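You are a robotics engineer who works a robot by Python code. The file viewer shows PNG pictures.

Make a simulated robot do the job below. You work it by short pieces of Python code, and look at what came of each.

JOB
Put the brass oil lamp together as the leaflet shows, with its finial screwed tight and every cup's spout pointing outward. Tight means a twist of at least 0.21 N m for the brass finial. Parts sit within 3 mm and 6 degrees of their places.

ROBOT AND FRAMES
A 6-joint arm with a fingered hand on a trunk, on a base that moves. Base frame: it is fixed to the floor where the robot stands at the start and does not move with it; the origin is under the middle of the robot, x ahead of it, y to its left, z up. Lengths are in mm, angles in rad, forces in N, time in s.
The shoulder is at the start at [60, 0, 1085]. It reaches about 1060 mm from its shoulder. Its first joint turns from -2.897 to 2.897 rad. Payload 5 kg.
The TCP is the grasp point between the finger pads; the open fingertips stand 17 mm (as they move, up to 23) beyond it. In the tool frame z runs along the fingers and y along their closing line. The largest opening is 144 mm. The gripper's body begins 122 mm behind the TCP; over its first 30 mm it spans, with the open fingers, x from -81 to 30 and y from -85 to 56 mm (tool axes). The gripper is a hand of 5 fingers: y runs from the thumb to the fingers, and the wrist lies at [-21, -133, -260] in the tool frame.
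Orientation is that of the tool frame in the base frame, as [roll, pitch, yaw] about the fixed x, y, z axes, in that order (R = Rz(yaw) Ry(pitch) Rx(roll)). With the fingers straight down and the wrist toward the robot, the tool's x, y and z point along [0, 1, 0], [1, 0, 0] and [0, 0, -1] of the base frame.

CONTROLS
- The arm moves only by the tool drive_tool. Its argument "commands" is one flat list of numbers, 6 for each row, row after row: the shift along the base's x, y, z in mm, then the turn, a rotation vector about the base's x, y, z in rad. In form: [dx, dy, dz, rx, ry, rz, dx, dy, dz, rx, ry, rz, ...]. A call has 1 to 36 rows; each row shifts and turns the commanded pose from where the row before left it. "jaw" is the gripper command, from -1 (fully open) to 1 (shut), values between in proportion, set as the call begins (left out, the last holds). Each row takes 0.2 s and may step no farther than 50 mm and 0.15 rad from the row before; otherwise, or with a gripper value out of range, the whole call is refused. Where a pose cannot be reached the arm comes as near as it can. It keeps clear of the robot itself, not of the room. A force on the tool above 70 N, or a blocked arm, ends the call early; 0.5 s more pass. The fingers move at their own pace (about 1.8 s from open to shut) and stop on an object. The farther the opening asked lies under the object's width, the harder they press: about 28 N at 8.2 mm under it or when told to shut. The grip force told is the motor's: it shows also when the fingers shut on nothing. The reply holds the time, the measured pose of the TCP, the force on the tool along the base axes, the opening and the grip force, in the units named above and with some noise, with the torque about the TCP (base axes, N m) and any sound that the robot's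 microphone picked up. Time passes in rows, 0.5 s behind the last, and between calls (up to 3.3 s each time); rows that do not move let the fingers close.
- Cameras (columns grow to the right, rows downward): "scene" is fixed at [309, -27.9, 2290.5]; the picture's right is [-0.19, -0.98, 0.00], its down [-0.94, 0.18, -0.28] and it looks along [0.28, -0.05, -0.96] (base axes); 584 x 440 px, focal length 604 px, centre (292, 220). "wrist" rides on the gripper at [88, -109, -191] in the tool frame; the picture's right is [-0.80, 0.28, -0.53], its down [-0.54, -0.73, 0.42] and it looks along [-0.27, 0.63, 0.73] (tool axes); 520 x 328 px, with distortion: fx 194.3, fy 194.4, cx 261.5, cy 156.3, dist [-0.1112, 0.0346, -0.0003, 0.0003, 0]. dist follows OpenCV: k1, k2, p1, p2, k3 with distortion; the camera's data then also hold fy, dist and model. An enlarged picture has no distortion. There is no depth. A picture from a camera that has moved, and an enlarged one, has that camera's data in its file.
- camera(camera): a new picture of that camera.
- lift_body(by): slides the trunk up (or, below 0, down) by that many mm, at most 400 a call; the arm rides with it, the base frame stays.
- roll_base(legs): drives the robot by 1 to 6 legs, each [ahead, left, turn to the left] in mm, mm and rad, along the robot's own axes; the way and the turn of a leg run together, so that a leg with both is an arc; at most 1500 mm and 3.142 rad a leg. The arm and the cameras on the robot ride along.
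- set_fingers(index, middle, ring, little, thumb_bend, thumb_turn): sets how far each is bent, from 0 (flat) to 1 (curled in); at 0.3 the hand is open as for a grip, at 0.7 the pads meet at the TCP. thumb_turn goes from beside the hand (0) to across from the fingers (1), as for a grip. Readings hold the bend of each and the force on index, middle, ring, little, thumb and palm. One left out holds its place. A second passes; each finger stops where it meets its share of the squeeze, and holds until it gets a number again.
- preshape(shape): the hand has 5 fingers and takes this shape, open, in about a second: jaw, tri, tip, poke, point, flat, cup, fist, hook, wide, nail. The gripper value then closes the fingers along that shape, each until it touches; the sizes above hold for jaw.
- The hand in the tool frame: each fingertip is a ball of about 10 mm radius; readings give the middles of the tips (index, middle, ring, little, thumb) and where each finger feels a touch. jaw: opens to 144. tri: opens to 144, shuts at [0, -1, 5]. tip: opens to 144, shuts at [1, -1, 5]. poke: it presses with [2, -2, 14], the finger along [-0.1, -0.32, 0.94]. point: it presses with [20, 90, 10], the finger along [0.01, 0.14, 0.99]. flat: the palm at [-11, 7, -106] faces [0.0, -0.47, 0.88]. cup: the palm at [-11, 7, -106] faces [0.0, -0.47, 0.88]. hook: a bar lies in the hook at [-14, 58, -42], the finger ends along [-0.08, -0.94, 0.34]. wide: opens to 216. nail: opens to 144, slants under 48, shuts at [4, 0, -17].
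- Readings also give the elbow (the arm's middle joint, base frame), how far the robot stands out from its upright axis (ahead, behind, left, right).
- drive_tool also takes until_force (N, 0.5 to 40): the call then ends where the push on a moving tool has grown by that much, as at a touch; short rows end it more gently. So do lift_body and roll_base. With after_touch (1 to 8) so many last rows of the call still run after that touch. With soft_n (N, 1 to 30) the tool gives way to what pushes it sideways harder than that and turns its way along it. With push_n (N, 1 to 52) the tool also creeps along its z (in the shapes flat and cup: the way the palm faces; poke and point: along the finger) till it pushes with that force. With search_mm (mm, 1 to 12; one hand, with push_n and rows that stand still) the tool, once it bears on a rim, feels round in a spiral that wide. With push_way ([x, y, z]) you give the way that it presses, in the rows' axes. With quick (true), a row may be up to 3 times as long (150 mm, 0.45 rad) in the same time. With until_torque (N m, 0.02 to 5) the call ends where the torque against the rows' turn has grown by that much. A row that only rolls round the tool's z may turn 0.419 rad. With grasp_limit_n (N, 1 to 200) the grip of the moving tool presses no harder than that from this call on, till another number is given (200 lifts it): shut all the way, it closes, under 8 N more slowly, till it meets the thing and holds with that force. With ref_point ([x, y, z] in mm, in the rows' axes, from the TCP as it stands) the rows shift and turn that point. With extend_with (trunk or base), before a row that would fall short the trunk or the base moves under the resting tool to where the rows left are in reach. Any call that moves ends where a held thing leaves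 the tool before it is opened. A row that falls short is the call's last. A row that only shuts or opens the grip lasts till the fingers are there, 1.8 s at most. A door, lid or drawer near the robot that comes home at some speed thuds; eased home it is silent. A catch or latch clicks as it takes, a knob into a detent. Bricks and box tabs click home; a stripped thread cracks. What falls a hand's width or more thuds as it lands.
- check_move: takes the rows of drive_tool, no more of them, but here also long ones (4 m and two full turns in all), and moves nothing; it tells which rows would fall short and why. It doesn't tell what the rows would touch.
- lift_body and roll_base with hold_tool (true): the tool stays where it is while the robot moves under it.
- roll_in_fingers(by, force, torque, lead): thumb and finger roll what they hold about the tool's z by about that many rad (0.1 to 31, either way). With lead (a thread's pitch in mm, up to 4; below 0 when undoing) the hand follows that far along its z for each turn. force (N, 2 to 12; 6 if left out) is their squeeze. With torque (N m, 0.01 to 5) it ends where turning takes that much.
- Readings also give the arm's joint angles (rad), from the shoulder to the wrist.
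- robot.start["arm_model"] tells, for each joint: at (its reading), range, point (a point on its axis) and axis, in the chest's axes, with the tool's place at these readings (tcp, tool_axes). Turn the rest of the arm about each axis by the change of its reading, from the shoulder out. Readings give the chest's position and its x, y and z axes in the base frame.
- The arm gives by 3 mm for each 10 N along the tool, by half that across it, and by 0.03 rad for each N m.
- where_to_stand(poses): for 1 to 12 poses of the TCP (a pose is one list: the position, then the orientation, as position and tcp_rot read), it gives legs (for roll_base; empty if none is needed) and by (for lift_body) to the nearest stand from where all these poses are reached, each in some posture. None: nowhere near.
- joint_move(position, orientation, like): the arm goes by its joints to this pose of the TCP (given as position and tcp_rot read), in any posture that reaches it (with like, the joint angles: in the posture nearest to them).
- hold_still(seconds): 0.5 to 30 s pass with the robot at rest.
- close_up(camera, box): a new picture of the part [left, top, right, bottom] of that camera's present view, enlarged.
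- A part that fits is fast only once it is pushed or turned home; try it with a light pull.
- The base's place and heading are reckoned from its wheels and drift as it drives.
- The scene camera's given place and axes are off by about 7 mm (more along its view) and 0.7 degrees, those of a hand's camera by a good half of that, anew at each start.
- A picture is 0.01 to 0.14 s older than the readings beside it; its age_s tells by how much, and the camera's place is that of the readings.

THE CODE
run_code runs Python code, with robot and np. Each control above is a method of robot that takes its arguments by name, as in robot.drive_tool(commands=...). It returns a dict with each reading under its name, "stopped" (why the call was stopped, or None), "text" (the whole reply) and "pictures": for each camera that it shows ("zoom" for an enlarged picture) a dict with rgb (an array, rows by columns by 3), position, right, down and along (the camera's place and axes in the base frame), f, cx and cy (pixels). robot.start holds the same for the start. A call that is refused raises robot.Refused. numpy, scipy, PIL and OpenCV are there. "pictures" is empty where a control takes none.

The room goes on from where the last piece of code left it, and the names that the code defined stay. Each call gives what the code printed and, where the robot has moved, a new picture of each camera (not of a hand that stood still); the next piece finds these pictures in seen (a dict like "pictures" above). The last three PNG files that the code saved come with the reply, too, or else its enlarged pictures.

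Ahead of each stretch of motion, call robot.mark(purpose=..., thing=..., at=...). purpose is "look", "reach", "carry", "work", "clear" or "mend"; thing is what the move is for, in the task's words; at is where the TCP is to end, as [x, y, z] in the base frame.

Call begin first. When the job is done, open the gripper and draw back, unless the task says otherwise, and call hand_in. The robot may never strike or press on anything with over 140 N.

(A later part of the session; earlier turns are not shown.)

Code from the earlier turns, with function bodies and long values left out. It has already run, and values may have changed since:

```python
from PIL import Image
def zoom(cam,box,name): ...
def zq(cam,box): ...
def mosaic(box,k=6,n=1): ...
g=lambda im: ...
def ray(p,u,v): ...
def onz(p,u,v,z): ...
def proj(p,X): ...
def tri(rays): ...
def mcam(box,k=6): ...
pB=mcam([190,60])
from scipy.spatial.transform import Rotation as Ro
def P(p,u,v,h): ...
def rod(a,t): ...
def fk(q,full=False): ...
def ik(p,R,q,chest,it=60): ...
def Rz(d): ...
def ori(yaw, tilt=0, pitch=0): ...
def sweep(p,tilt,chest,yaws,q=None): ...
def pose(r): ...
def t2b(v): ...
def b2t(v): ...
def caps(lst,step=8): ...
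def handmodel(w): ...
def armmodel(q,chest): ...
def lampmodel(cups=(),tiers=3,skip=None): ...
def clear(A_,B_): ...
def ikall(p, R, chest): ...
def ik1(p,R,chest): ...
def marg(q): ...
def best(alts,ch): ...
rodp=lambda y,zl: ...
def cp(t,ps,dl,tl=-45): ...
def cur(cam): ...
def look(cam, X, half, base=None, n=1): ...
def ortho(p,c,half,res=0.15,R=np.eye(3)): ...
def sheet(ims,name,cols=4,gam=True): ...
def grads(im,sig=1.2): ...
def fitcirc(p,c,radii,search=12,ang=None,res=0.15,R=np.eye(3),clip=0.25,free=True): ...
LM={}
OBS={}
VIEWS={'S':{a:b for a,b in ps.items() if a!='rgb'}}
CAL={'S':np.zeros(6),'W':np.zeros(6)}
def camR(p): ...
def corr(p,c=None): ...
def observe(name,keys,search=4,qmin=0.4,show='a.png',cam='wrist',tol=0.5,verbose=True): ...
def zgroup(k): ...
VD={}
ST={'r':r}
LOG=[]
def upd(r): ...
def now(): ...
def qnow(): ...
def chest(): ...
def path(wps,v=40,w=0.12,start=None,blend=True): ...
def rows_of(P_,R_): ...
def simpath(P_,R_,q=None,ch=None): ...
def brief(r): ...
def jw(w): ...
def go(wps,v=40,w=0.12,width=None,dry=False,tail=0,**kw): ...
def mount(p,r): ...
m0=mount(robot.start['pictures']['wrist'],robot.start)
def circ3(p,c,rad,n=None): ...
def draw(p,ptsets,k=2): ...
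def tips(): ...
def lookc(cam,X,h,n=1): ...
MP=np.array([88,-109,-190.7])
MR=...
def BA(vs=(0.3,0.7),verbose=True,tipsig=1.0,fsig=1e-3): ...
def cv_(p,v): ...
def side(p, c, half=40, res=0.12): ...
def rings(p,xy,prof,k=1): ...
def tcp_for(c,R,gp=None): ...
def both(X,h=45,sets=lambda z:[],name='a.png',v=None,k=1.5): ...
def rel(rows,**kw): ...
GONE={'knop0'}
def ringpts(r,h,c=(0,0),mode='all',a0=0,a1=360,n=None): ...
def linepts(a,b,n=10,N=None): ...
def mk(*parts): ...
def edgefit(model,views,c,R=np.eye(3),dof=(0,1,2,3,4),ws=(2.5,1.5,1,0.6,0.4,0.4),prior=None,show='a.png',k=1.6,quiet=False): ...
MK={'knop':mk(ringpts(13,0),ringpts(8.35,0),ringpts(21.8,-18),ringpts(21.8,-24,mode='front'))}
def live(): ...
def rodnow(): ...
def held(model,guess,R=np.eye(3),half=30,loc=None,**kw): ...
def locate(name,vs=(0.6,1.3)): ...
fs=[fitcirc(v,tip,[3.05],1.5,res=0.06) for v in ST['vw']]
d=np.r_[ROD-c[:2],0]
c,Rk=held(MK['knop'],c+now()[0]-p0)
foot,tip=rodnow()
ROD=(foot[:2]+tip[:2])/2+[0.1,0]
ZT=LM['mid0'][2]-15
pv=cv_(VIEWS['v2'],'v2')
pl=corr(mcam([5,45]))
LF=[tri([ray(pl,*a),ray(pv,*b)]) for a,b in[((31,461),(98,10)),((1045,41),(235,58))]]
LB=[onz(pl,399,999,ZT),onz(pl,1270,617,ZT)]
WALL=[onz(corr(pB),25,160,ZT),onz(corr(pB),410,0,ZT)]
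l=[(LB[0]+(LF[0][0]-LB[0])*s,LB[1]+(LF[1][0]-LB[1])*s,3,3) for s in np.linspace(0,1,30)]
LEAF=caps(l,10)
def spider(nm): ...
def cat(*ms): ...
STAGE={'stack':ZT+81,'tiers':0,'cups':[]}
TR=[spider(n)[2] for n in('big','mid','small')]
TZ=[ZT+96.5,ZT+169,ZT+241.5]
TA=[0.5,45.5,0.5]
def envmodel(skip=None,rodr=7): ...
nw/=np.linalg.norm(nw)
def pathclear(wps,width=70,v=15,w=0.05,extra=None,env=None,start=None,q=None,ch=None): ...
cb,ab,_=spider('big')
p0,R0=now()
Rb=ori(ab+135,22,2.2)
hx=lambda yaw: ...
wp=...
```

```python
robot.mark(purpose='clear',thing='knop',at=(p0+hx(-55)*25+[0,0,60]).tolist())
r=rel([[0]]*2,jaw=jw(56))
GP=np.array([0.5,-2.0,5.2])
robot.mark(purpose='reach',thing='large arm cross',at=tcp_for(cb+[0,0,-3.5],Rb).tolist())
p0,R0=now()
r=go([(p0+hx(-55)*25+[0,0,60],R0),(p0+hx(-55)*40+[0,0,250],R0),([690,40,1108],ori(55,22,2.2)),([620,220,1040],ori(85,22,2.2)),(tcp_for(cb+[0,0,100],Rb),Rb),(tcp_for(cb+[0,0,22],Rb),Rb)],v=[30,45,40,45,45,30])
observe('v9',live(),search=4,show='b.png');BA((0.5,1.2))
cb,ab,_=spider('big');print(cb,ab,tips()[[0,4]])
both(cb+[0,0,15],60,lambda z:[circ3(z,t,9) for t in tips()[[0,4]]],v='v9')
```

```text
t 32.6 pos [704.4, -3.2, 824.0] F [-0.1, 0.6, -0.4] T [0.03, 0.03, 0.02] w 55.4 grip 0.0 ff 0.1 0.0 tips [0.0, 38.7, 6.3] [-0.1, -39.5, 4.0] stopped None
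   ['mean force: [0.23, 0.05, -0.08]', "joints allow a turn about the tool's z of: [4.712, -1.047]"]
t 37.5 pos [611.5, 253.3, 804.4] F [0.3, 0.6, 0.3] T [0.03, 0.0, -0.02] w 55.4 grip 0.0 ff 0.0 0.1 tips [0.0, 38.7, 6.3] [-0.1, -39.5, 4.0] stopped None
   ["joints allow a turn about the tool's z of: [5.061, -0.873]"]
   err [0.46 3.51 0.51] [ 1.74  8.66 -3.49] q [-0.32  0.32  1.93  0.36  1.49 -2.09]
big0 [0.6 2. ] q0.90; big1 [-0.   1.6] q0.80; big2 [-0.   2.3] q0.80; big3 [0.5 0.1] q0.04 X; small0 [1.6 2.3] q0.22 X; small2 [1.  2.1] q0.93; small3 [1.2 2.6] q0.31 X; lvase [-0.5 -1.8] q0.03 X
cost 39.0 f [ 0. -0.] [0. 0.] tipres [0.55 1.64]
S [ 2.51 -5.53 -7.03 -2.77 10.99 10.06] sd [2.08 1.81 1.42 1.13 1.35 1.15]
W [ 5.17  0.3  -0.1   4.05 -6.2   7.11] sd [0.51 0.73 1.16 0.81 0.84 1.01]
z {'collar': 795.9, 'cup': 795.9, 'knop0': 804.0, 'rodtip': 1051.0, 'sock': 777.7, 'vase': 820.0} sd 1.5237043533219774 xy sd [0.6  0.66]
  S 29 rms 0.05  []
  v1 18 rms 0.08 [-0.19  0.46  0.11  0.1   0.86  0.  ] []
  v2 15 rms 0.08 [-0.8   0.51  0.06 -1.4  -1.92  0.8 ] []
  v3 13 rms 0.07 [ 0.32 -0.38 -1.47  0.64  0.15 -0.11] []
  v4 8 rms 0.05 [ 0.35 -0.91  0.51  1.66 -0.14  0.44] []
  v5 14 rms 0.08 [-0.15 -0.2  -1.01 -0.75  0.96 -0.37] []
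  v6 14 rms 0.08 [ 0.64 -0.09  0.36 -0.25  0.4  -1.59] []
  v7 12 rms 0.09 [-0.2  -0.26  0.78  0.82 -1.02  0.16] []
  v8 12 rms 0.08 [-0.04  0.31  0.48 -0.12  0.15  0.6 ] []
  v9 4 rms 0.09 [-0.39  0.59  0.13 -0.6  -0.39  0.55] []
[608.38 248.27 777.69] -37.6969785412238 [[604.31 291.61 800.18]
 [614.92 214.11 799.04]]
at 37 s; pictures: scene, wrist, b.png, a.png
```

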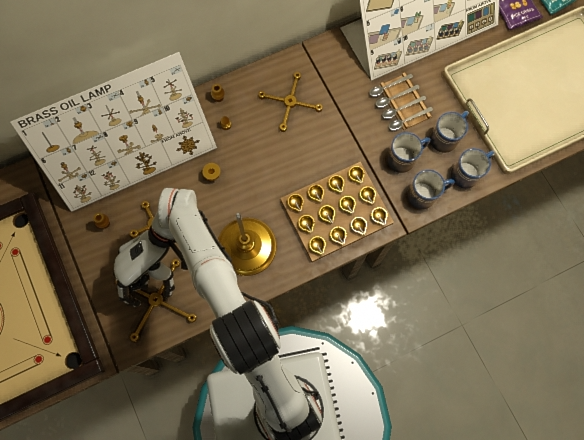

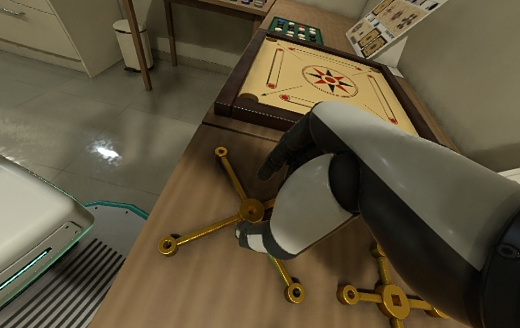

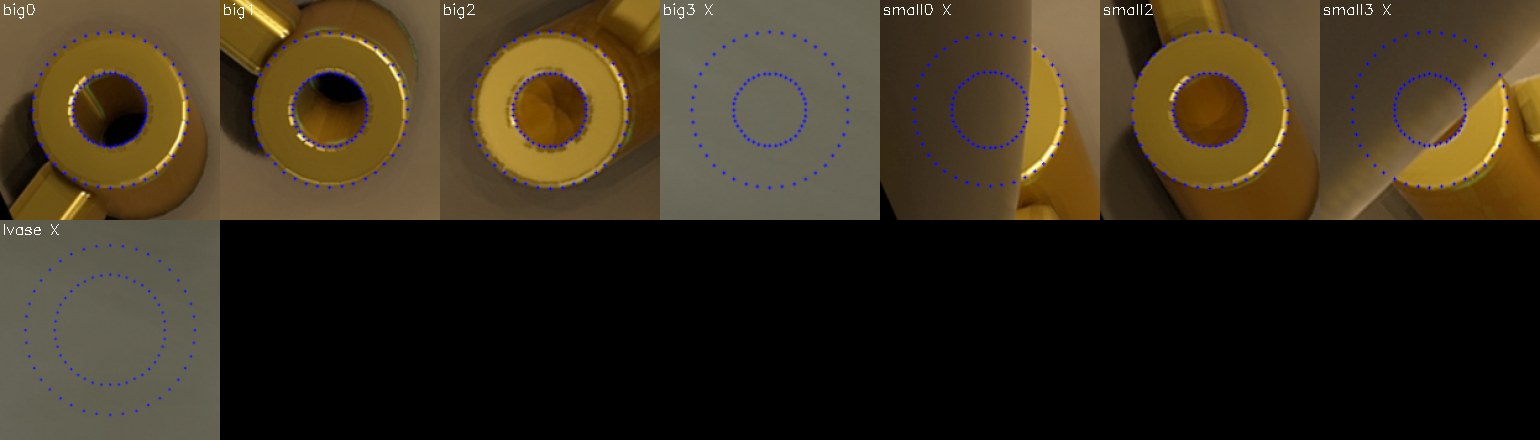

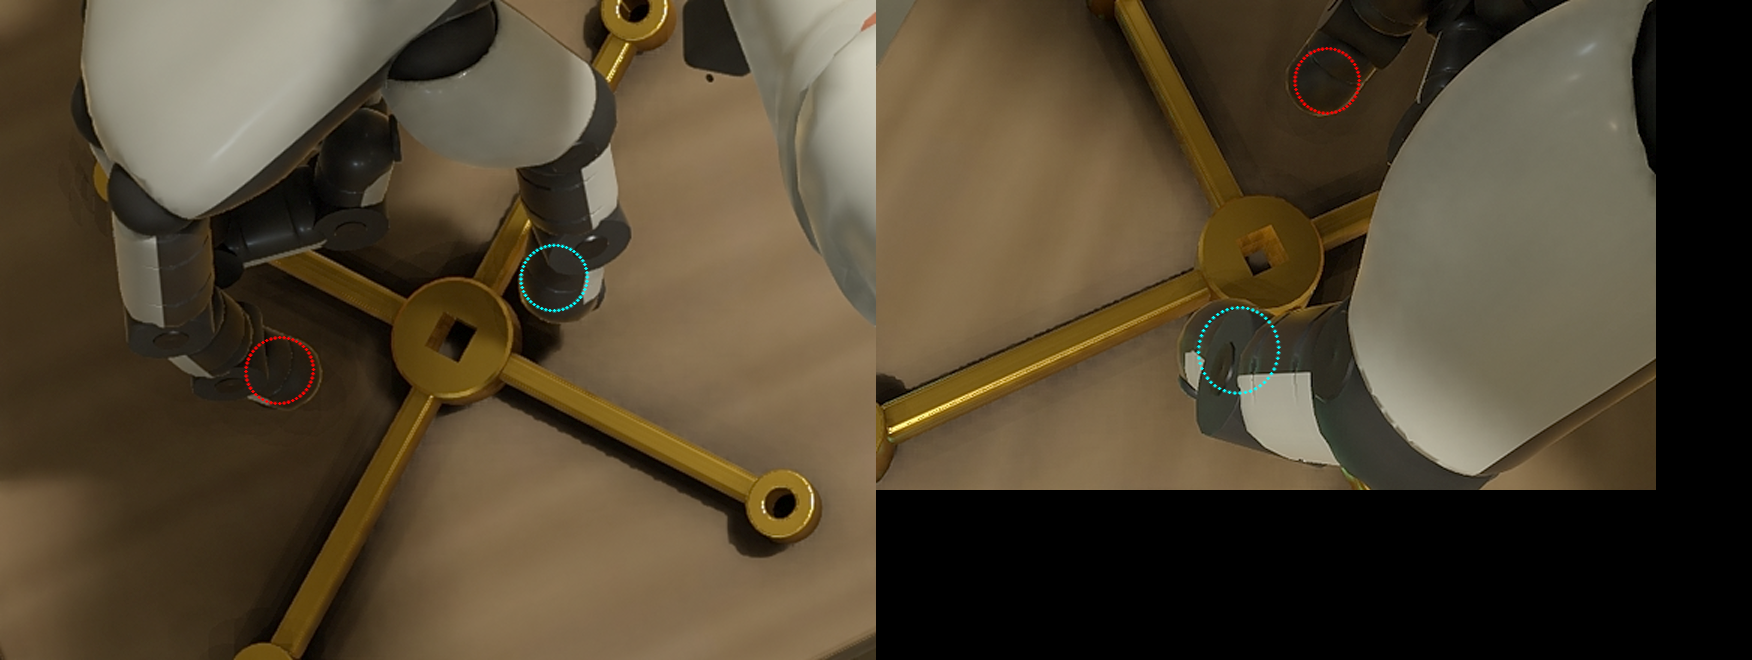

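```python
ms=[m0]
for v in VIEWS:
    if v in('S','v1'):continue
    pos=VIEWS[v]['position'];best_=min(LOG,key=lambda L:np.linalg.norm(pose(L)[0]+pose(L)[1]@MP-pos));ms.append(mount(VIEWS[v],best_))
print(np.mean([m[0] for m in ms],0),np.std([m[0] for m in ms],0));MR2=Ro.from_matrix([m[1] for m in ms]).mean().as_matrix();print(Ro.from_matrix(MR.T@MR2).as_rotvec()*1000)
def toolpose(v):
    pc=corr(VIEWS[v],VD[v]);R=camR(pc)@MR.T;return pc['position']-R@MP,R
tp,tR=toolpose('v9');print(tp,now()[0],Ro.from_matrix(tR@now()[1].T).as_rotvec()*1000)
def goto_est(wps,est,**kw):
    # waypoints in landmark frame; est = estimated present tool pose
    p0,R0=now();dp=p0-est[0];dR=R0@est[1].T
    return go([(np.array(p)+dp,dR@R) for p,R in wps],**kw)
Rb=ori(ab+135,22,2.2);est=((tp*2+now()[0])/3,Ro.from_matrix([tR,tR,now()[1]]).mean().as_matrix())
r=goto_est([(tcp_for(cb+[0,0,10],Rb),Rb),(tcp_for(cb+[0,0,-3.8],Rb),Rb)],est,v=5,until_force=3,width=48)
observe('v10',['big0','big1','big2','small2'],search=3,show=None);locate('v10');tp,tR=toolpose('v10');print(tp+tR@GP,cb)
both(cb,50,lambda z:[circ3(z,tp+tR@np.array(t),9) for t in np.array(r['fingertips'])[[0,4]]],v='v10')
```

```text
[  87.2  -109.13 -191.23] [0.79 0.75 0.86]
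[-0.1  -0.5   0.53]
[610.03 252.95 803.55] [611.5 253.3 804.4] [-1.89 -0.09  0.16]
t 39.7 pos [612.3, 248.6, 779.3] F [-1.1, -0.2, 1.4] T [-0.04, 0.01, 0.0] w 49.5 grip 0.0 ff 0.0 0.3 tips [0.5, 34.0, 4.9] [0.3, -35.6, 4.4] stopped stopped in row 7: the force on the tool changed by as much as was asked; the commanded pose now lies on the row's line, as far along as the tool got
   ['touch: [-, -, -, -, [-8.2, -37.7, 17.1]]', "joints allow a turn about the tool's z of: [5.061, -0.873]", "stopped in row 7: the force on the tool changed by as much as was asked; the commanded pose now lies on the row's line, as far along as the tool got"]
   err [ 0.79 -2.01  0.14] [-4.81 -0.25  3.16] q [-0.31  0.36  1.94  0.38  1.45 -2.12]
big0 [0.2 0.2] q0.87; big1 [1.3 0. ] q0.86; big2 [ 1.3 -1.2] q0.71; small2 [-0.2  0.2] q0.92
v10 landmarks 4 dev [-0.34 -0.71 -1.22  0.55  0.12  1.34] cost 8.8
[609.25 245.95 774.91] [608.38 248.27 777.69]
at 40 s; pictures: scene, wrist, a.png
```

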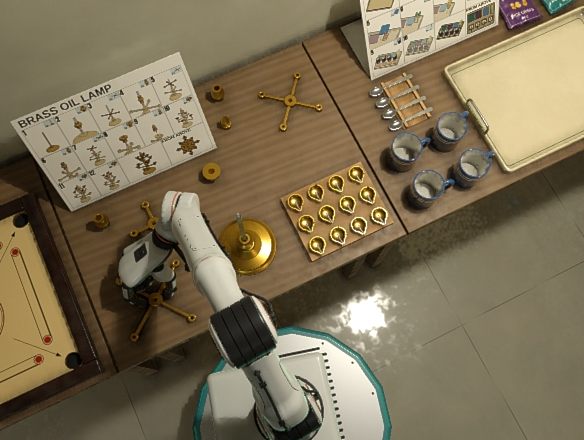

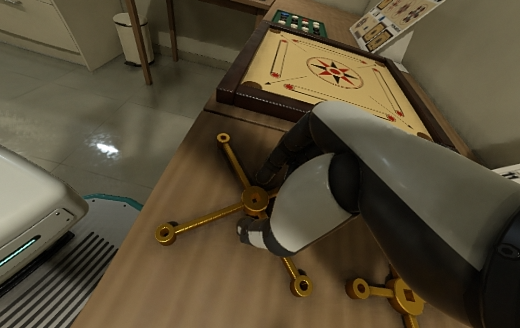

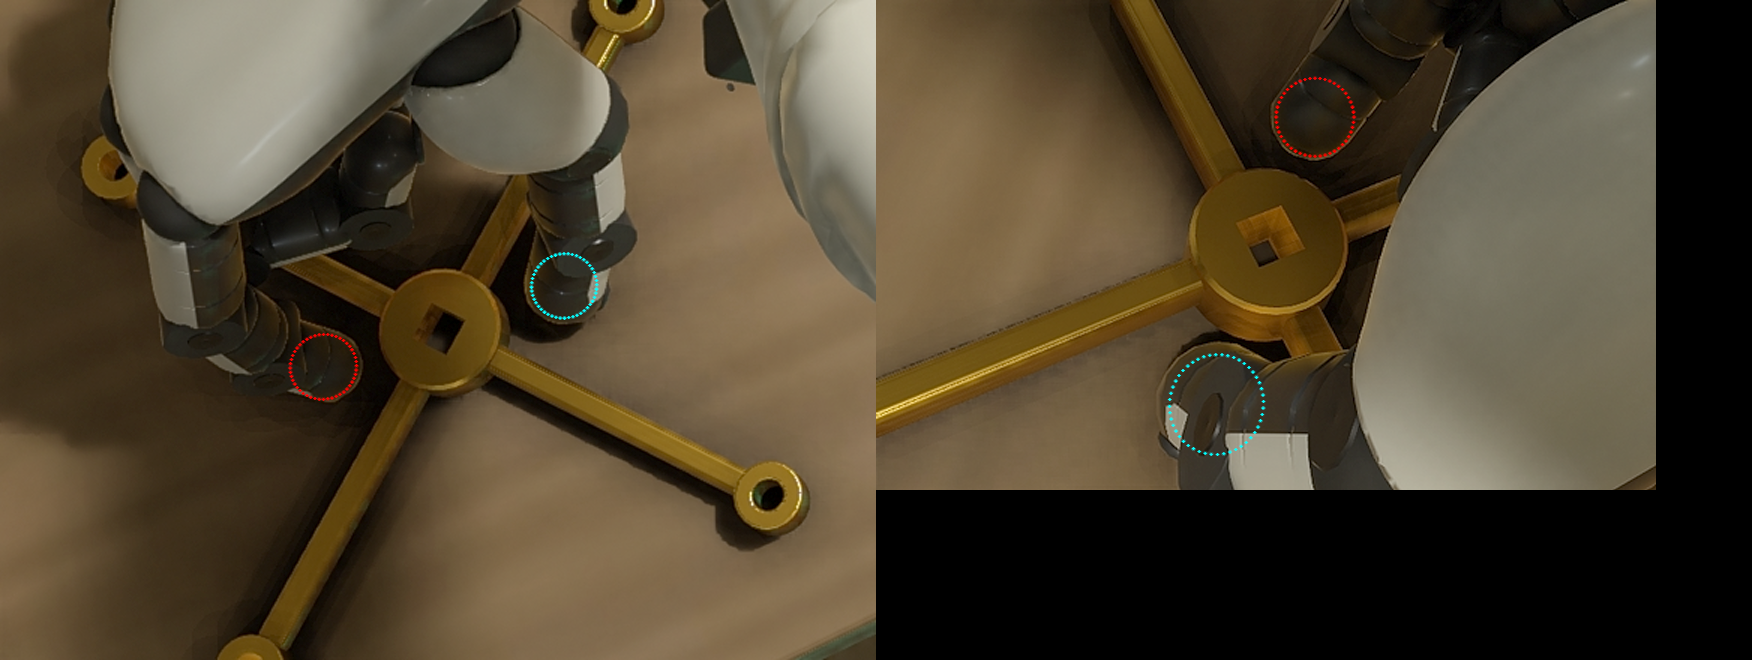

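```python
p0,R0=now();R1=ori(ab+135,22,-0.3)
nail=np.array([-8.2,-37.7,17.1]);pn=p0+R0@nail
p1=pn-R1@nail;gh=(p1+R1@GP)-(p0+R0@GP);want=cb-(tp+tR@GP)
p1[:2]+=(want-gh)[:2];p1[2]+=0.2;print(p1-p0)
r=go([(p1,R1)],v=5,w=0.05,tail=7,jaw=1,grasp_limit_n=18)
print(r['touch'])
both(cb,45,lambda z:[circ3(z,t,9) for t in tips()[[0,4]]])
```

```text
[-0.89  2.49 -1.3 ]
t 41.8 pos [610.0, 250.4, 777.4] F [0.3, -0.5, -0.2] T [0.0, 0.02, 0.04] w 30.9 grip 18.5 ff 14.9 15.6 tips [0.0, 23.1, 4.7] [0.7, -25.5, 4.0] stopped None
   ['mean force: [0.25, -0.43, 0.59]', 'touch: [[0.4, 16.5, 5.5], -, -, -, [1.2, -17.7, 4.2]]', "joints allow a turn about the tool's z of: [5.061, -0.873]"]
   err [-1.41 -0.69 -0.6 ] [ 5.94 -2.24 -3.01] q [-0.33  0.35  1.94  0.37  1.42 -2.06]
[[0.4, 16.5, 5.5], None, None, None, [1.2, -17.7, 4.2]]
at 42 s; pictures: scene, wrist, a.png
```

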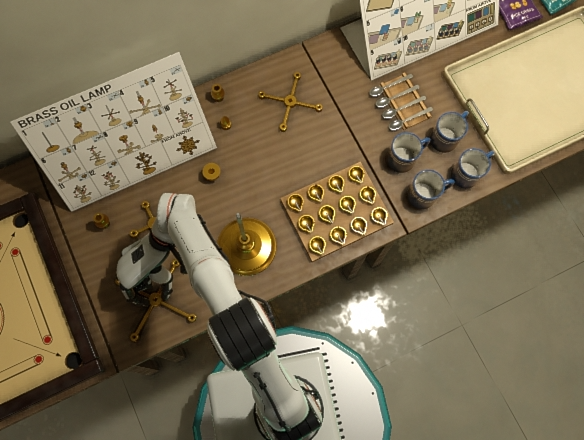

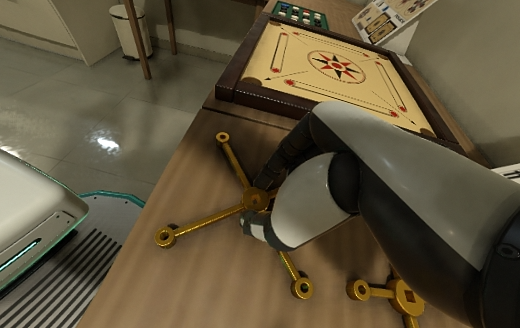

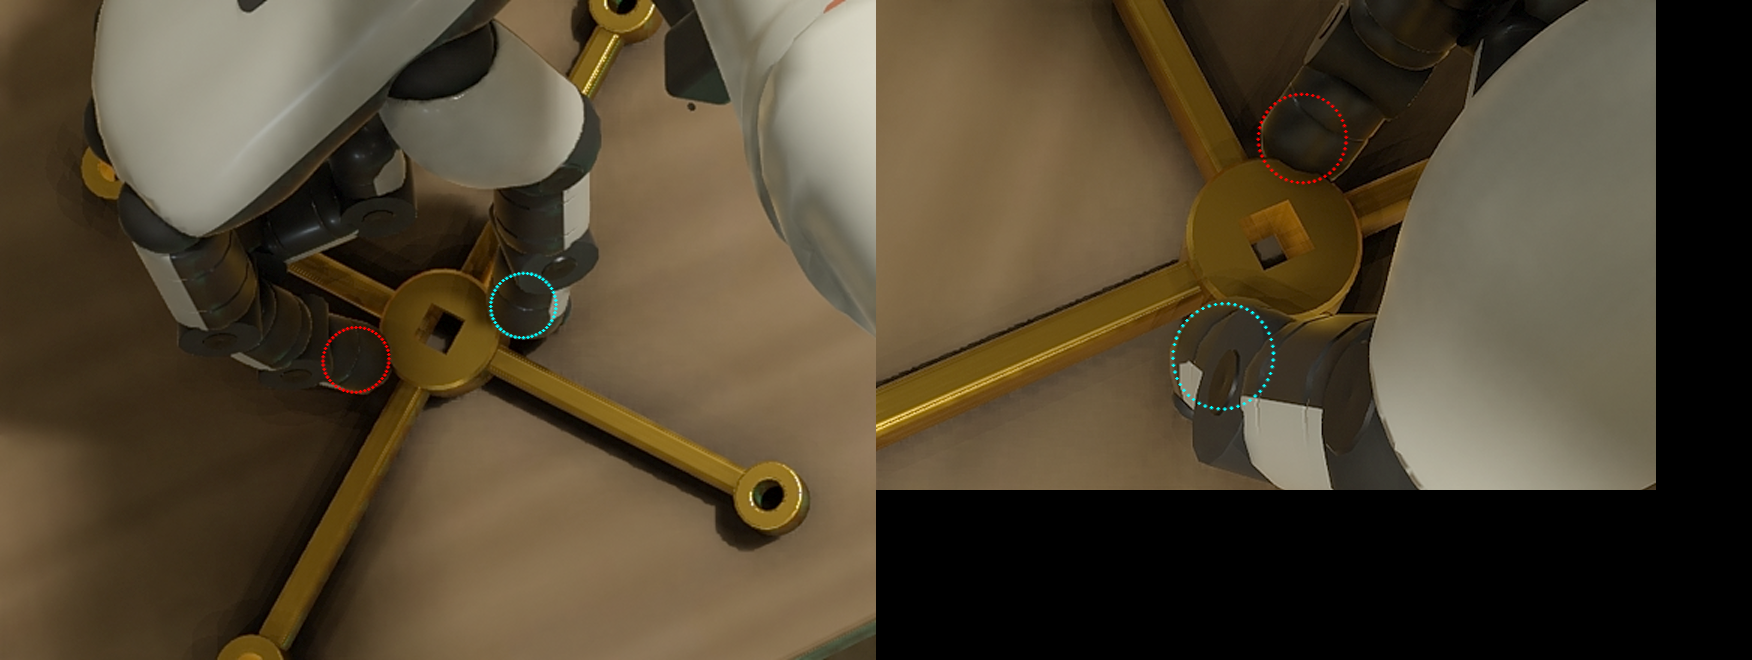

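```python
def retire(keys):
    for k in keys:GONE.add(k)
retire([f'big{i}' for i in range(4)])
robot.mark(purpose='carry',thing='large arm cross onto the rod',at=[701,-2,858])
p0,R0=now();REL={'p':(cb-p0)@R0,'R':R0.T@Rz(ab)}
r=go([(p0+[0,0,40],R0)],v=12,tail=2);print(r['touch'])
def spmodel(Rr,hole=0,hs=5.5):
    parts=[ringpts(16.2,0)]
    for k in range(4):
        e=Rr*np.array([np.cos(k*np.pi/2),np.sin(k*np.pi/2)]);parts+=[ringpts(4.35,0,e,n=36),ringpts(9.45,-0.3,e,n=48)]
        a=Rz(hole+90*k);parts.append(linepts(a@[hs,-hs,0],a@[hs,hs,0]))
    return mk(*parts)
def heldsp(Rr,hole=0,guess=None,ws=(3,2,1,0.6,0.4),loc=None,**kw):
    name='v%d'%(len(VIEWS));observe(name,loc or live(),search=3,show=None,verbose=False);locate(name);ST['view']=name
    p,R=now();c,Rs=guess or (p+R@REL['p'],R@REL['R']);vw=[]
    ps=corr(cur('scene'));pw=corr(cur('wrist'))
    for e,h in[([0,0,0],22)]+[(Rz(90*k)@[Rr,0,0],15) for k in range(4)]:
        X=c+Rs@np.array(e)
        for cam,b in(('scene',ps),('wrist',pw)):
            z=look(cam,X,h+6,b,2)
            if z is None:continue
            z=corr(z) if cam=='scene' else cv_(z,name)
            s=side(z,X,h+6,(h+6)/130);s['mask']=(lambda X0,h:lambda Y:np.linalg.norm(Y-X0,axis=1)<h+5)(X,h);vw.append(s)
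    ST['vw']=vw
    c,Rs=edgefit(spmodel(Rr,hole),vw,c,Rs,dof=range(6),ws=ws,k=1.2,show='a.png',**kw)
    im=np.array(Image.open('a.png'));h_=312;tl=[im[i*h_:(i+1)*h_,j*h_:(j+1)*h_] for i in range(im.shape[0]//h_) for j in range(2)];sheet(tl,'a.png',5,gam=False)
    p,R=toolpose(name);REL['p']=(c-p)@R;REL['R']=R.T@Rs;return c,Rs
c,Rs=heldsp(TR[0])
```

```text
t 44.0 pos [610.8, 249.7, 819.2] F [-0.1, -0.4, -3.8] T [-0.01, 0.01, 0.02] w 30.4 grip 17.9 ff 14.8 14.8 tips [0.0, 23.1, 4.7] [0.7, -25.5, 4.0] stopped None
   ['mean force: [0.0, -0.11, -4.2]', 'touch: [[-0.7, 16.1, 6.1], -, -, -, [0.1, -17.9, 4.1]]', "joints allow a turn about the tool's z of: [4.014, -0.873]"]
   err [ 0.8 -0.7  1.8] [ 0.29 -0.97 -3.07] q [-0.33  0.28  1.92  0.32  1.5  -2.03]
[[-0.7, 16.1, 6.1], None, None, None, [0.1, -17.9, 4.1]]
v11 landmarks 3 dev [-0.29  0.33  0.13 -0.23 -0.67  0.29] cost 1.2
fit c [609.12 248.14 818.59] tilt(deg) axis xy [-0.16  0.07] yaw -37.77 inl [0.38, 0.42, 0.64, 0.67, 0.21, 0.0, 0.89, 0.86, 0.71, 0.63]
at 44 s; pictures: scene, wrist, a.png
```

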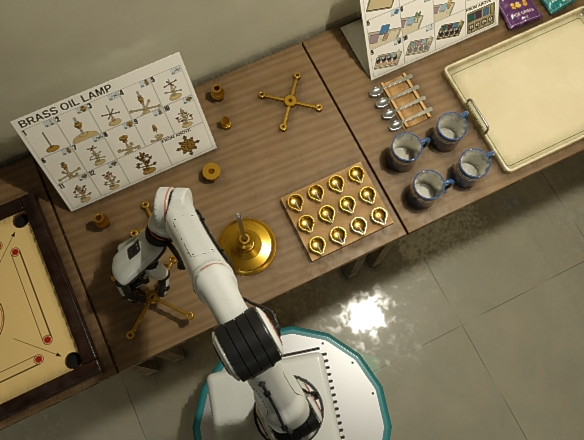

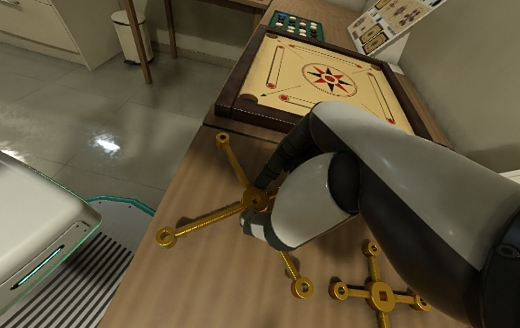

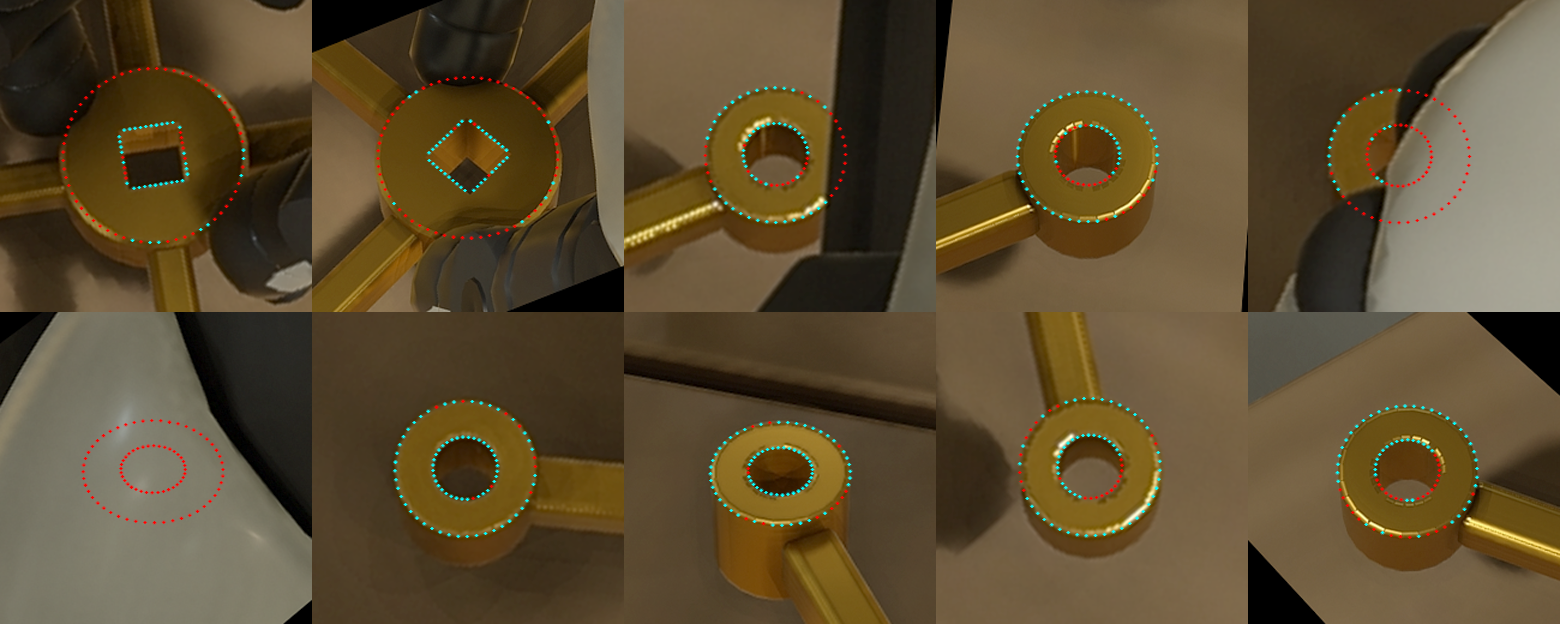

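```python
def tool_for(c,Ro_): 
    R=Ro_@REL['R'].T;return (np.array(c,float)-R@REL['p'],R)
foot,tip=rodnow();ROD=(foot[:2]+tip[:2])/2+[0.1,0];print(ROD,tip)
wp=[tool_for([612,235,900],Rz(-42)),tool_for([630,175,1075],Rz(-62)),tool_for([670,90,1098],Rz(-78)),tool_for([*ROD,1090],Rz(-89.5))]
sp=caps([(REL['p']+REL['R']@[0,0,-8],REL['p']+REL['R']@Rz(90*k)@[105,0,-8],10,10) for k in range(4)])
pathclear(wp,34,extra=sp)
r=goto_est(wp,toolpose(ST['view']),v=[30,40,35,25],tail=2)
c,Rs=heldsp(TR[0])
```

```text
[700.78  -2.  ] [ 700.68   -2.02 1054.52]
hand [74, 72, 70, 70, 71, 74, 79, 81, 85, 91, 98, 106, 110, 103, 97, 91, 84, 79, 73, 64, 51, 39, 29, 23, 22, 25, 24, 23, 21, 20, 18, 16, 15]
min arm 58 table 38 wall 357 ik 0.0 dq 0.04 qmin [-0.33 -0.08  1.61  0.11  1.5  -2.03] qmax [ 0.36  0.28  1.92  0.32  1.94 -1.62]
t 48.3 pos [704.0, -4.8, 1090.6] F [0.6, -0.3, -4.5] T [-0.01, 0.02, -0.02] w 30.0 grip 18.0 ff 14.8 14.7 tips [0.0, 23.1, 4.7] [0.7, -25.5, 4.0] stopped None
   ['mean force: [0.24, -0.26, -4.62]', 'touch: [[0.0, 16.5, 4.7], -, -, -, [-0.1, -17.4, 3.2]]', "joints allow a turn about the tool's z of: [2.443, -0.873]"]
   err [ 0.93 -2.24 -0.01] [-4.32  5.1  12.58] q [ 0.35 -0.01  1.59  0.1   1.94 -1.65]
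v12 landmarks 10 dev [ 0.42  0.5   0.27 -0.1   0.05  0.26] cost 4.7
fit c [ 701.79   -4.71 1090.33] tilt(deg) axis xy [0.49 0.12] yaw -88.90 inl [0.21, 0.42, 0.18, 0.62, 0.0, 0.01, 0.62, 0.67, 0.46, 0.7]
at 48 s; pictures: scene, wrist, a.png
```

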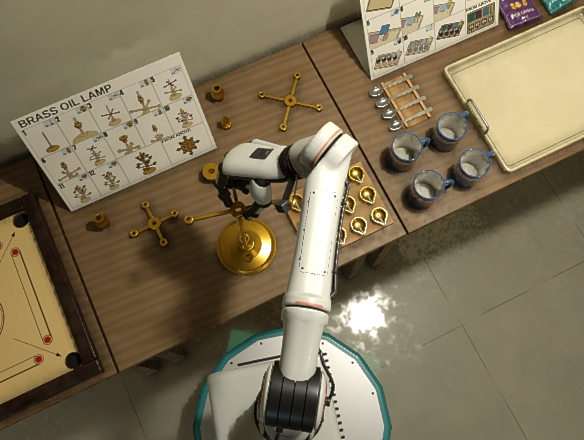

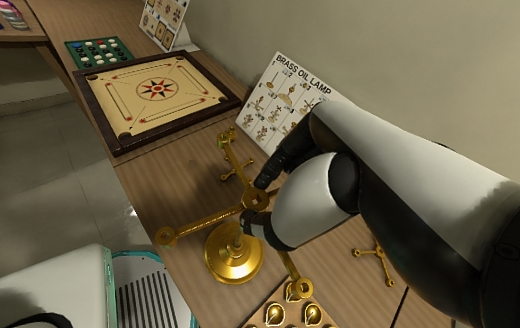

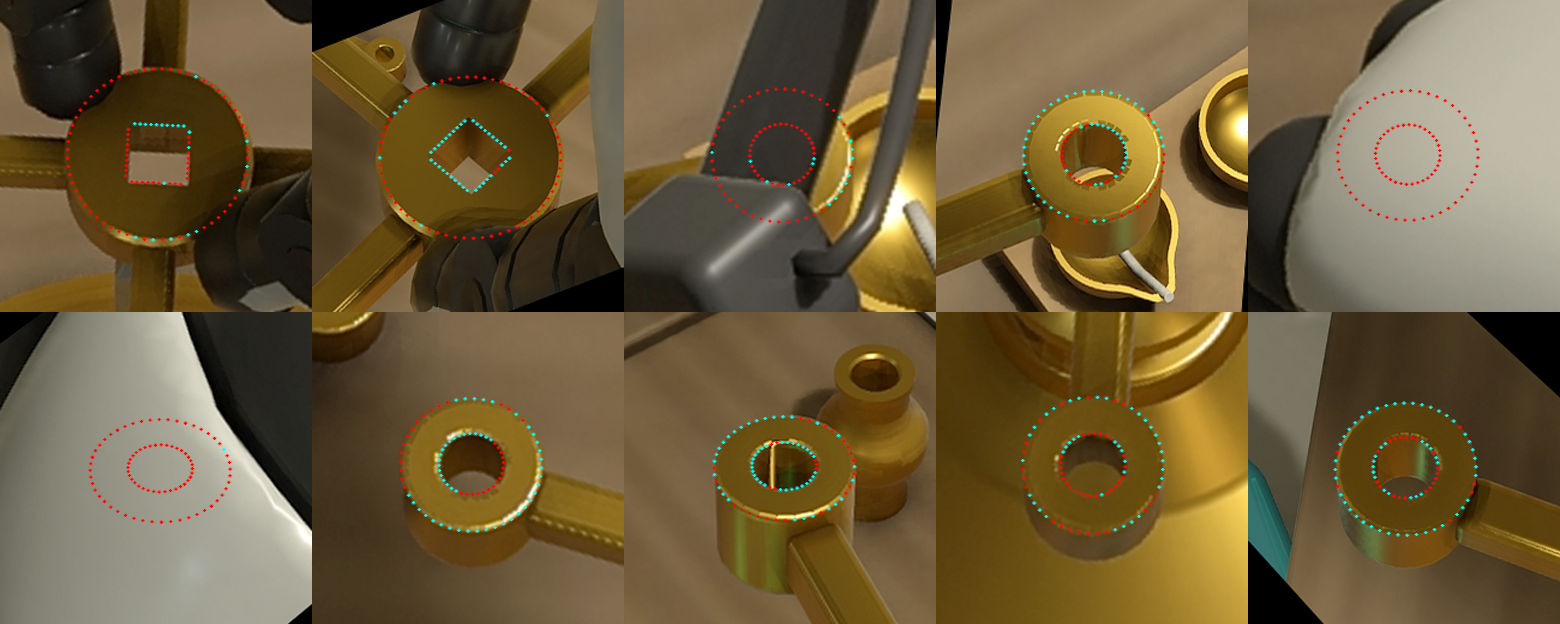

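```python
def move_held(c,Rs,targets,**kw):
    # shift/turn the tool so that the held part goes from (c,Rs) to each target (c,R)
    p0,R0=now();w=[]
    for ct,Rt in targets:
        D=Rt@Rs.T;w.append((np.array(ct,float)+D@(p0-c),D@R0))
    return go(w,**kw)
Rt=Rz(-89.5)
r=move_held(c,Rs,[([ROD[0]-0.2,ROD[1],1078],Rt),([ROD[0]-0.4,ROD[1],1053],Rt)],v=5,until_force=3,tail=2)
c,Rs=heldsp(TR[0])
fs=[fitcirc(v,tip,[3.05],1.5,res=0.06) for v in ST['vw'][:2]];print([(f['C'],f['q']) for f in fs],tri([f['ray'] for f in fs]))
```

```text
t 50.2 pos [700.5, 0.6, 1068.2] F [0.6, -0.5, -3.9] T [0.01, 0.02, 0.0] w 30.0 grip 17.6 ff 16.1 16.3 tips [0.2, 24.0, 5.8] [-0.6, -24.5, 3.3] stopped stopped in row 7: the force on the tool changed by as much as was asked; the commanded pose now lies on the row's line, as far along as the tool got
   ['touch: [[0.2, 17.0, 4.6], -, -, -, [1.0, -16.3, 3.8]]', "joints allow a turn about the tool's z of: [2.443, -0.873]", "stopped in row 7: the force on the tool changed by as much as was asked; the commanded pose now lies on the row's line, as far along as the tool got"]
   err [-2.09  2.71 14.91] [ 5.36 -0.12 -6.14] q [ 0.35 -0.04  1.68  0.15  1.86 -1.64]
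v13 landmarks 9 dev [-0.31 -0.76 -0.9   1.53 -1.14  0.48] cost 9.2
fit c [ 699.19    0.54 1067.11] tilt(deg) axis xy [0.02 1.64] yaw -90.65 inl [0.35, 0.38, 0.1, 0.37, 0.01, 0.04, 0.87, 0.67, 0.61, 0.4]
[(array([ 700.7 ,   -2.  , 1054.52]), np.float64(0.6417107164499988)), (array([ 700.3 ,   -2.87, 1054.52]), np.float64(0.40990883540353557))] (array([ 701.53,   -1.91, 1051.46]), [0.11917941395463194, 0.11917941395453863])
at 50 s; pictures: scene, wrist, a.png
```

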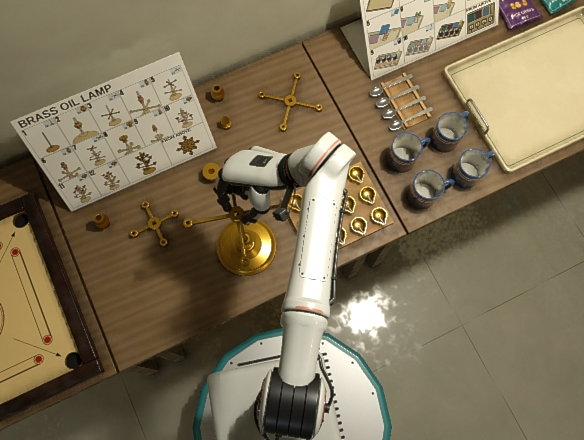

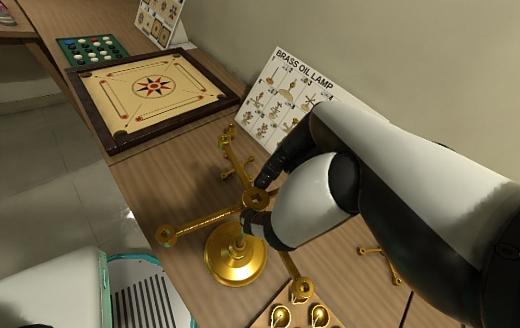

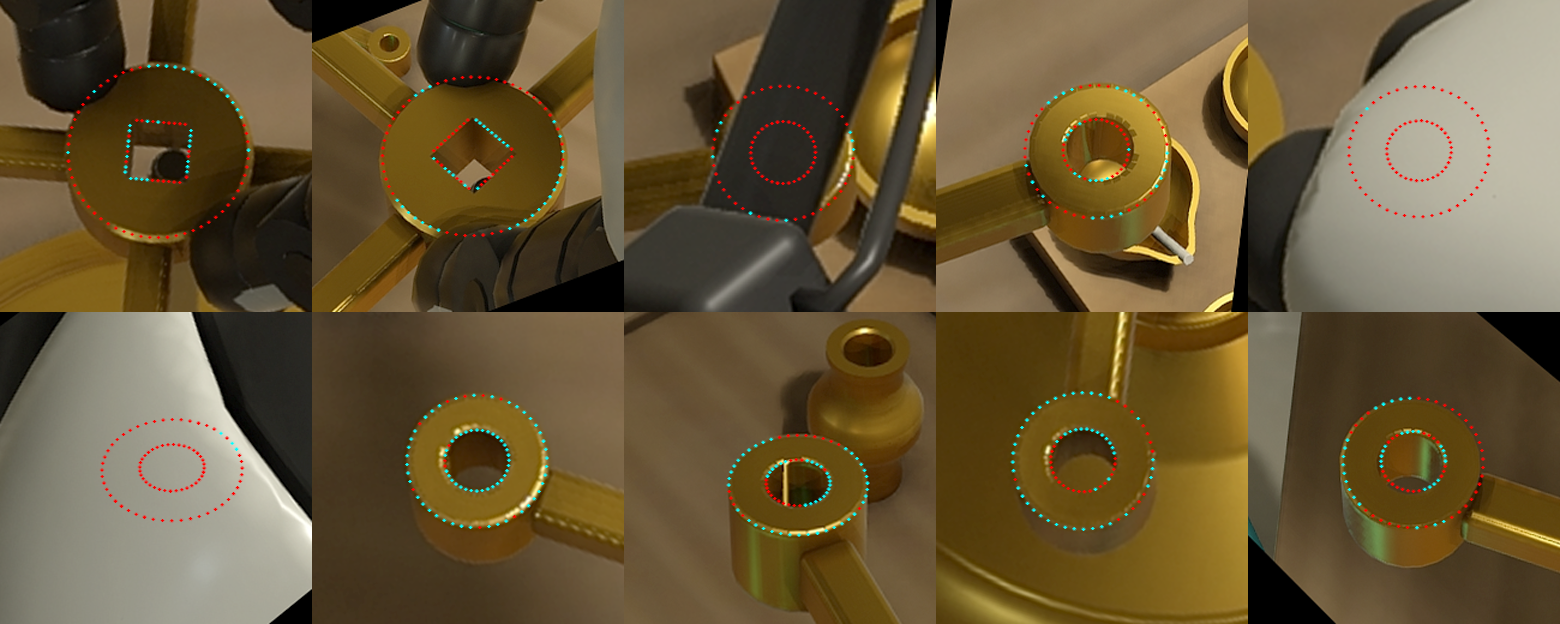

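```python
Rt=Ro.from_rotvec([np.radians(-0.5),0,0]).as_matrix()@Rz(-89.7)
r=move_held(c,Rs,[([ROD[0],ROD[1],c[2]+0.7],Rt),([ROD[0],ROD[1],c[2]-13],Rt)],v=[1,3],w=0.008,until_force=3,tail=2)
c,Rs=heldsp(TR[0])
```

```text
t 52.5 pos [701.6, -3.7, 1055.4] F [-0.7, 0.5, -5.0] T [0.01, 0.01, 0.0] w 30.0 grip 18.1 ff 16.0 16.0 tips [0.2, 24.0, 5.8] [-0.6, -24.5, 3.3] stopped None
   ['mean force: [-0.13, 0.03, -4.46]', 'touch: [[0.8, 17.3, 5.7], -, -, -, [1.4, -16.8, 3.6]]', "joints allow a turn about the tool's z of: [2.618, -0.873]"]
   err [-0.49 -1.76  0.2 ] [-8.43 -4.12 -2.13] q [ 0.36 -0.02  1.7   0.17  1.85 -1.68]
v14 landmarks 8 dev [ 0.01 -0.16  0.43  0.58 -1.62 -0.95] cost 5.2
fit c [ 701.56   -2.7  1055.05] tilt(deg) axis xy [0.74 0.21] yaw -89.88 inl [0.22, 0.19, 0.12, 0.32, 0.02, 0.01, 0.63, 0.52, 0.65, 0.39]
at 53 s; pictures: scene, wrist, a.png
```

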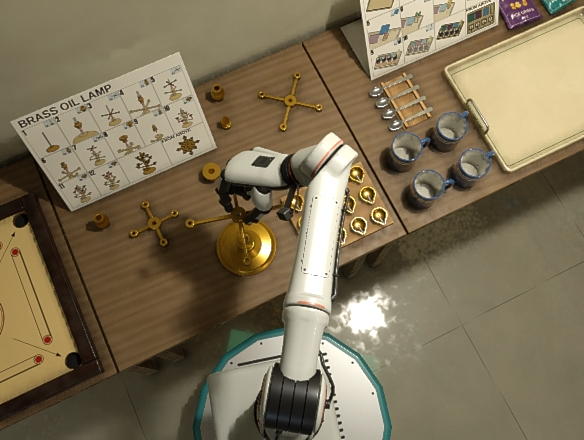

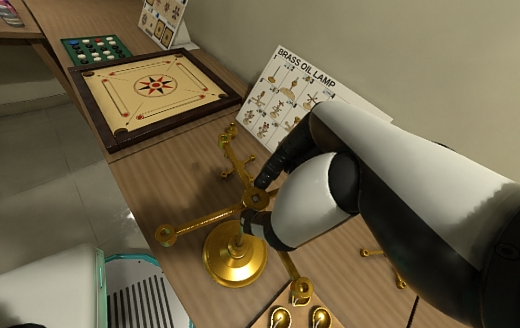

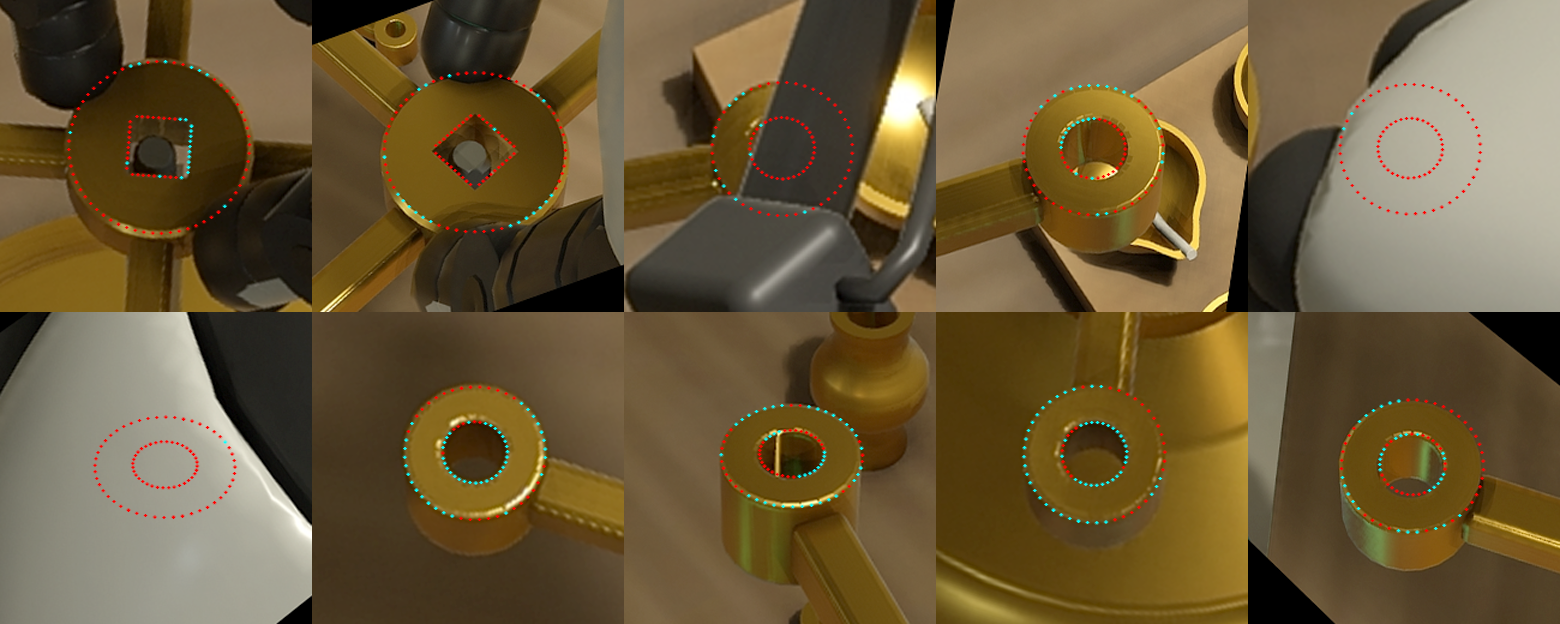

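```python
Rt=Ro.from_rotvec([0,np.radians(0.3),0]).as_matrix()@Rz(-89.6)
r=move_held(c,Rs,[([ROD[0]+0.2,ROD[1]-0.2,c[2]-8],Rt),([ROD[0]+0.2,ROD[1]-0.2,c[2]-70],Rt)],v=[3,5],until_force=5,soft_n=2,tail=2)
c,Rs=heldsp(TR[0])
```

```text
t 56.5 pos [702.0, -2.4, 986.7] F [0.6, -0.4, -5.2] T [-0.02, 0.02, -0.02] w 30.0 grip 17.6 ff 15.9 16.0 tips [0.2, 24.0, 5.8] [-0.6, -24.5, 3.3] stopped None
   ['mean force: [-0.47, -0.45, -4.46]', 'touch: [[-0.4, 17.0, 4.5], -, -, -, [1.1, -17.6, 4.1]]', "joints allow a turn about the tool's z of: [2.967, -0.873]"]
   err [0.98 0.8  1.3 ] [3.67 2.11 4.28] q [ 0.36 -0.01  1.85  0.26  1.69 -1.74]
v15 landmarks 7 dev [-0.5  -1.01 -0.49  1.54 -0.91 -0.23] cost 8.0
fit c [700.86  -1.44 985.65] tilt(deg) axis xy [-0.05  0.11] yaw -89.64 inl [0.24, 0.23, 0.29, 0.31, 0.08, 0.04, 0.76, 0.83, 0.81, 0.36]
at 57 s; pictures: scene, wrist, a.png
```

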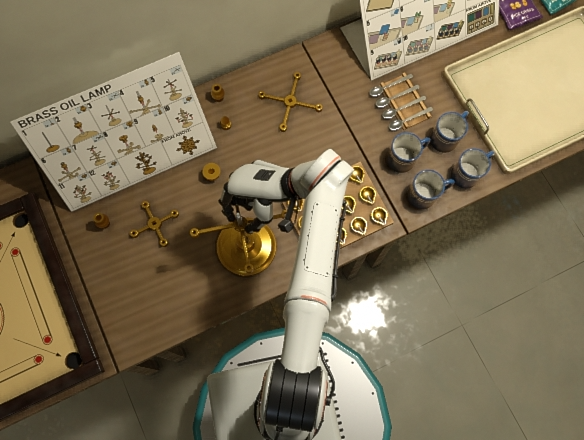

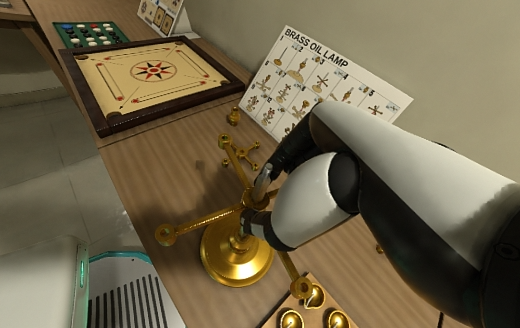

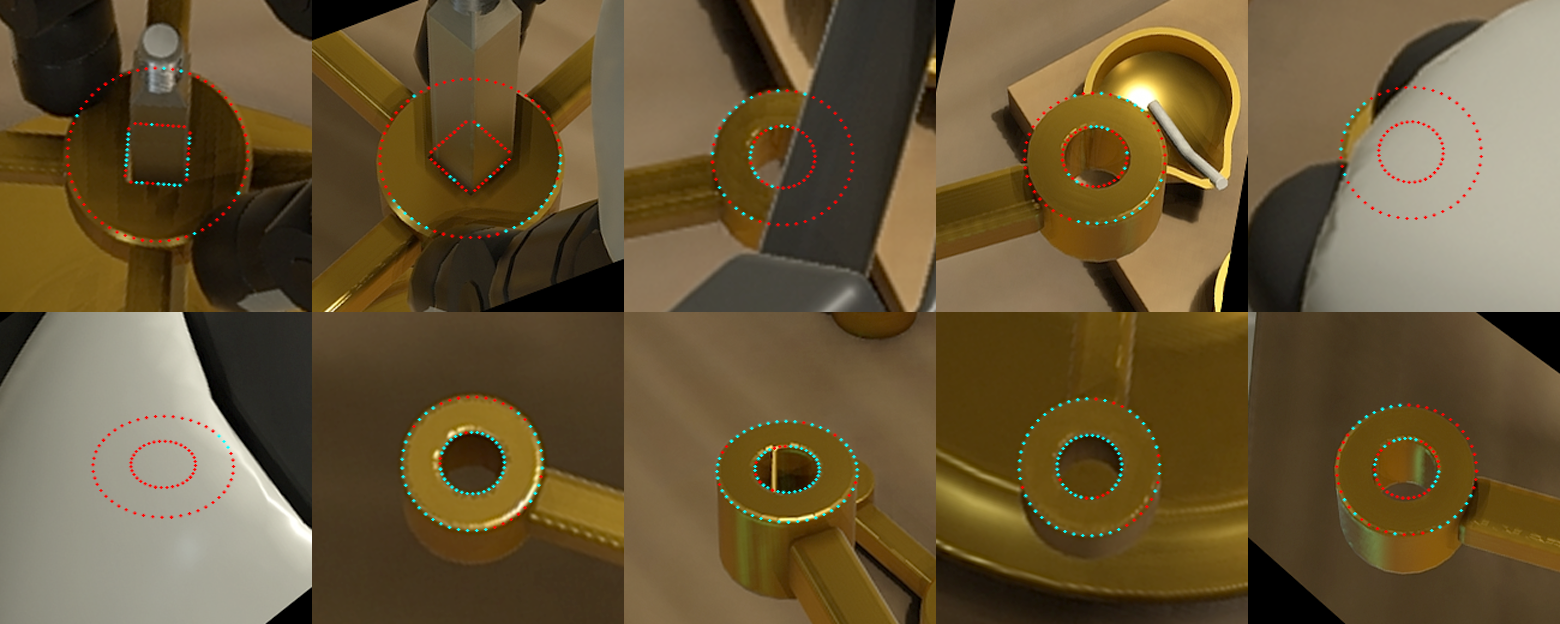

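```python
p0,R0=now()
r=go([(p0+[0,-0.2,-20],R0),(p0+[0,0,-131],R0)],v=5,until_force=5,soft_n=2,tail=2)
c,Rs=heldsp(TR[0])
```

```text
t 62.6 pos [702.7, -2.1, 860.7] F [0.1, -0.5, -3.7] T [-0.01, 0.03, -0.01] w 30.2 grip 17.4 ff 15.8 16.4 tips [0.2, 24.0, 5.8] [0.9, -24.8, 3.2] stopped stopped in row 28: the force on the tool changed by as much as was asked; the commanded pose now lies on the row's line, as far along as the tool got
   ['touch: [[-1.1, 17.2, 5.7], -, -, -, [1.1, -16.8, 3.6]]', "joints allow a turn about the tool's z of: [3.84, -1.047]", "stopped in row 28: the force on the tool changed by as much as was asked; the commanded pose now lies on the row's line, as far along as the tool got"]
   err [0.7 0.3 5. ] [-0.  0.  0.] q [ 0.36  0.11  2.04  0.43  1.41 -1.85]
v16 landmarks 6 dev [-0.64  0.51  0.78 -1.16 -1.36 -0.75] cost 6.7
fit c [700.62  -1.63 860.26] tilt(deg) axis xy [0.07 0.26] yaw -90.98 inl [0.17, 0.18, 0.32, 0.7, 0.1, 0.02, 0.81, 0.74, 0.86, 0.65]
at 63 s; pictures: scene, wrist, a.png
```

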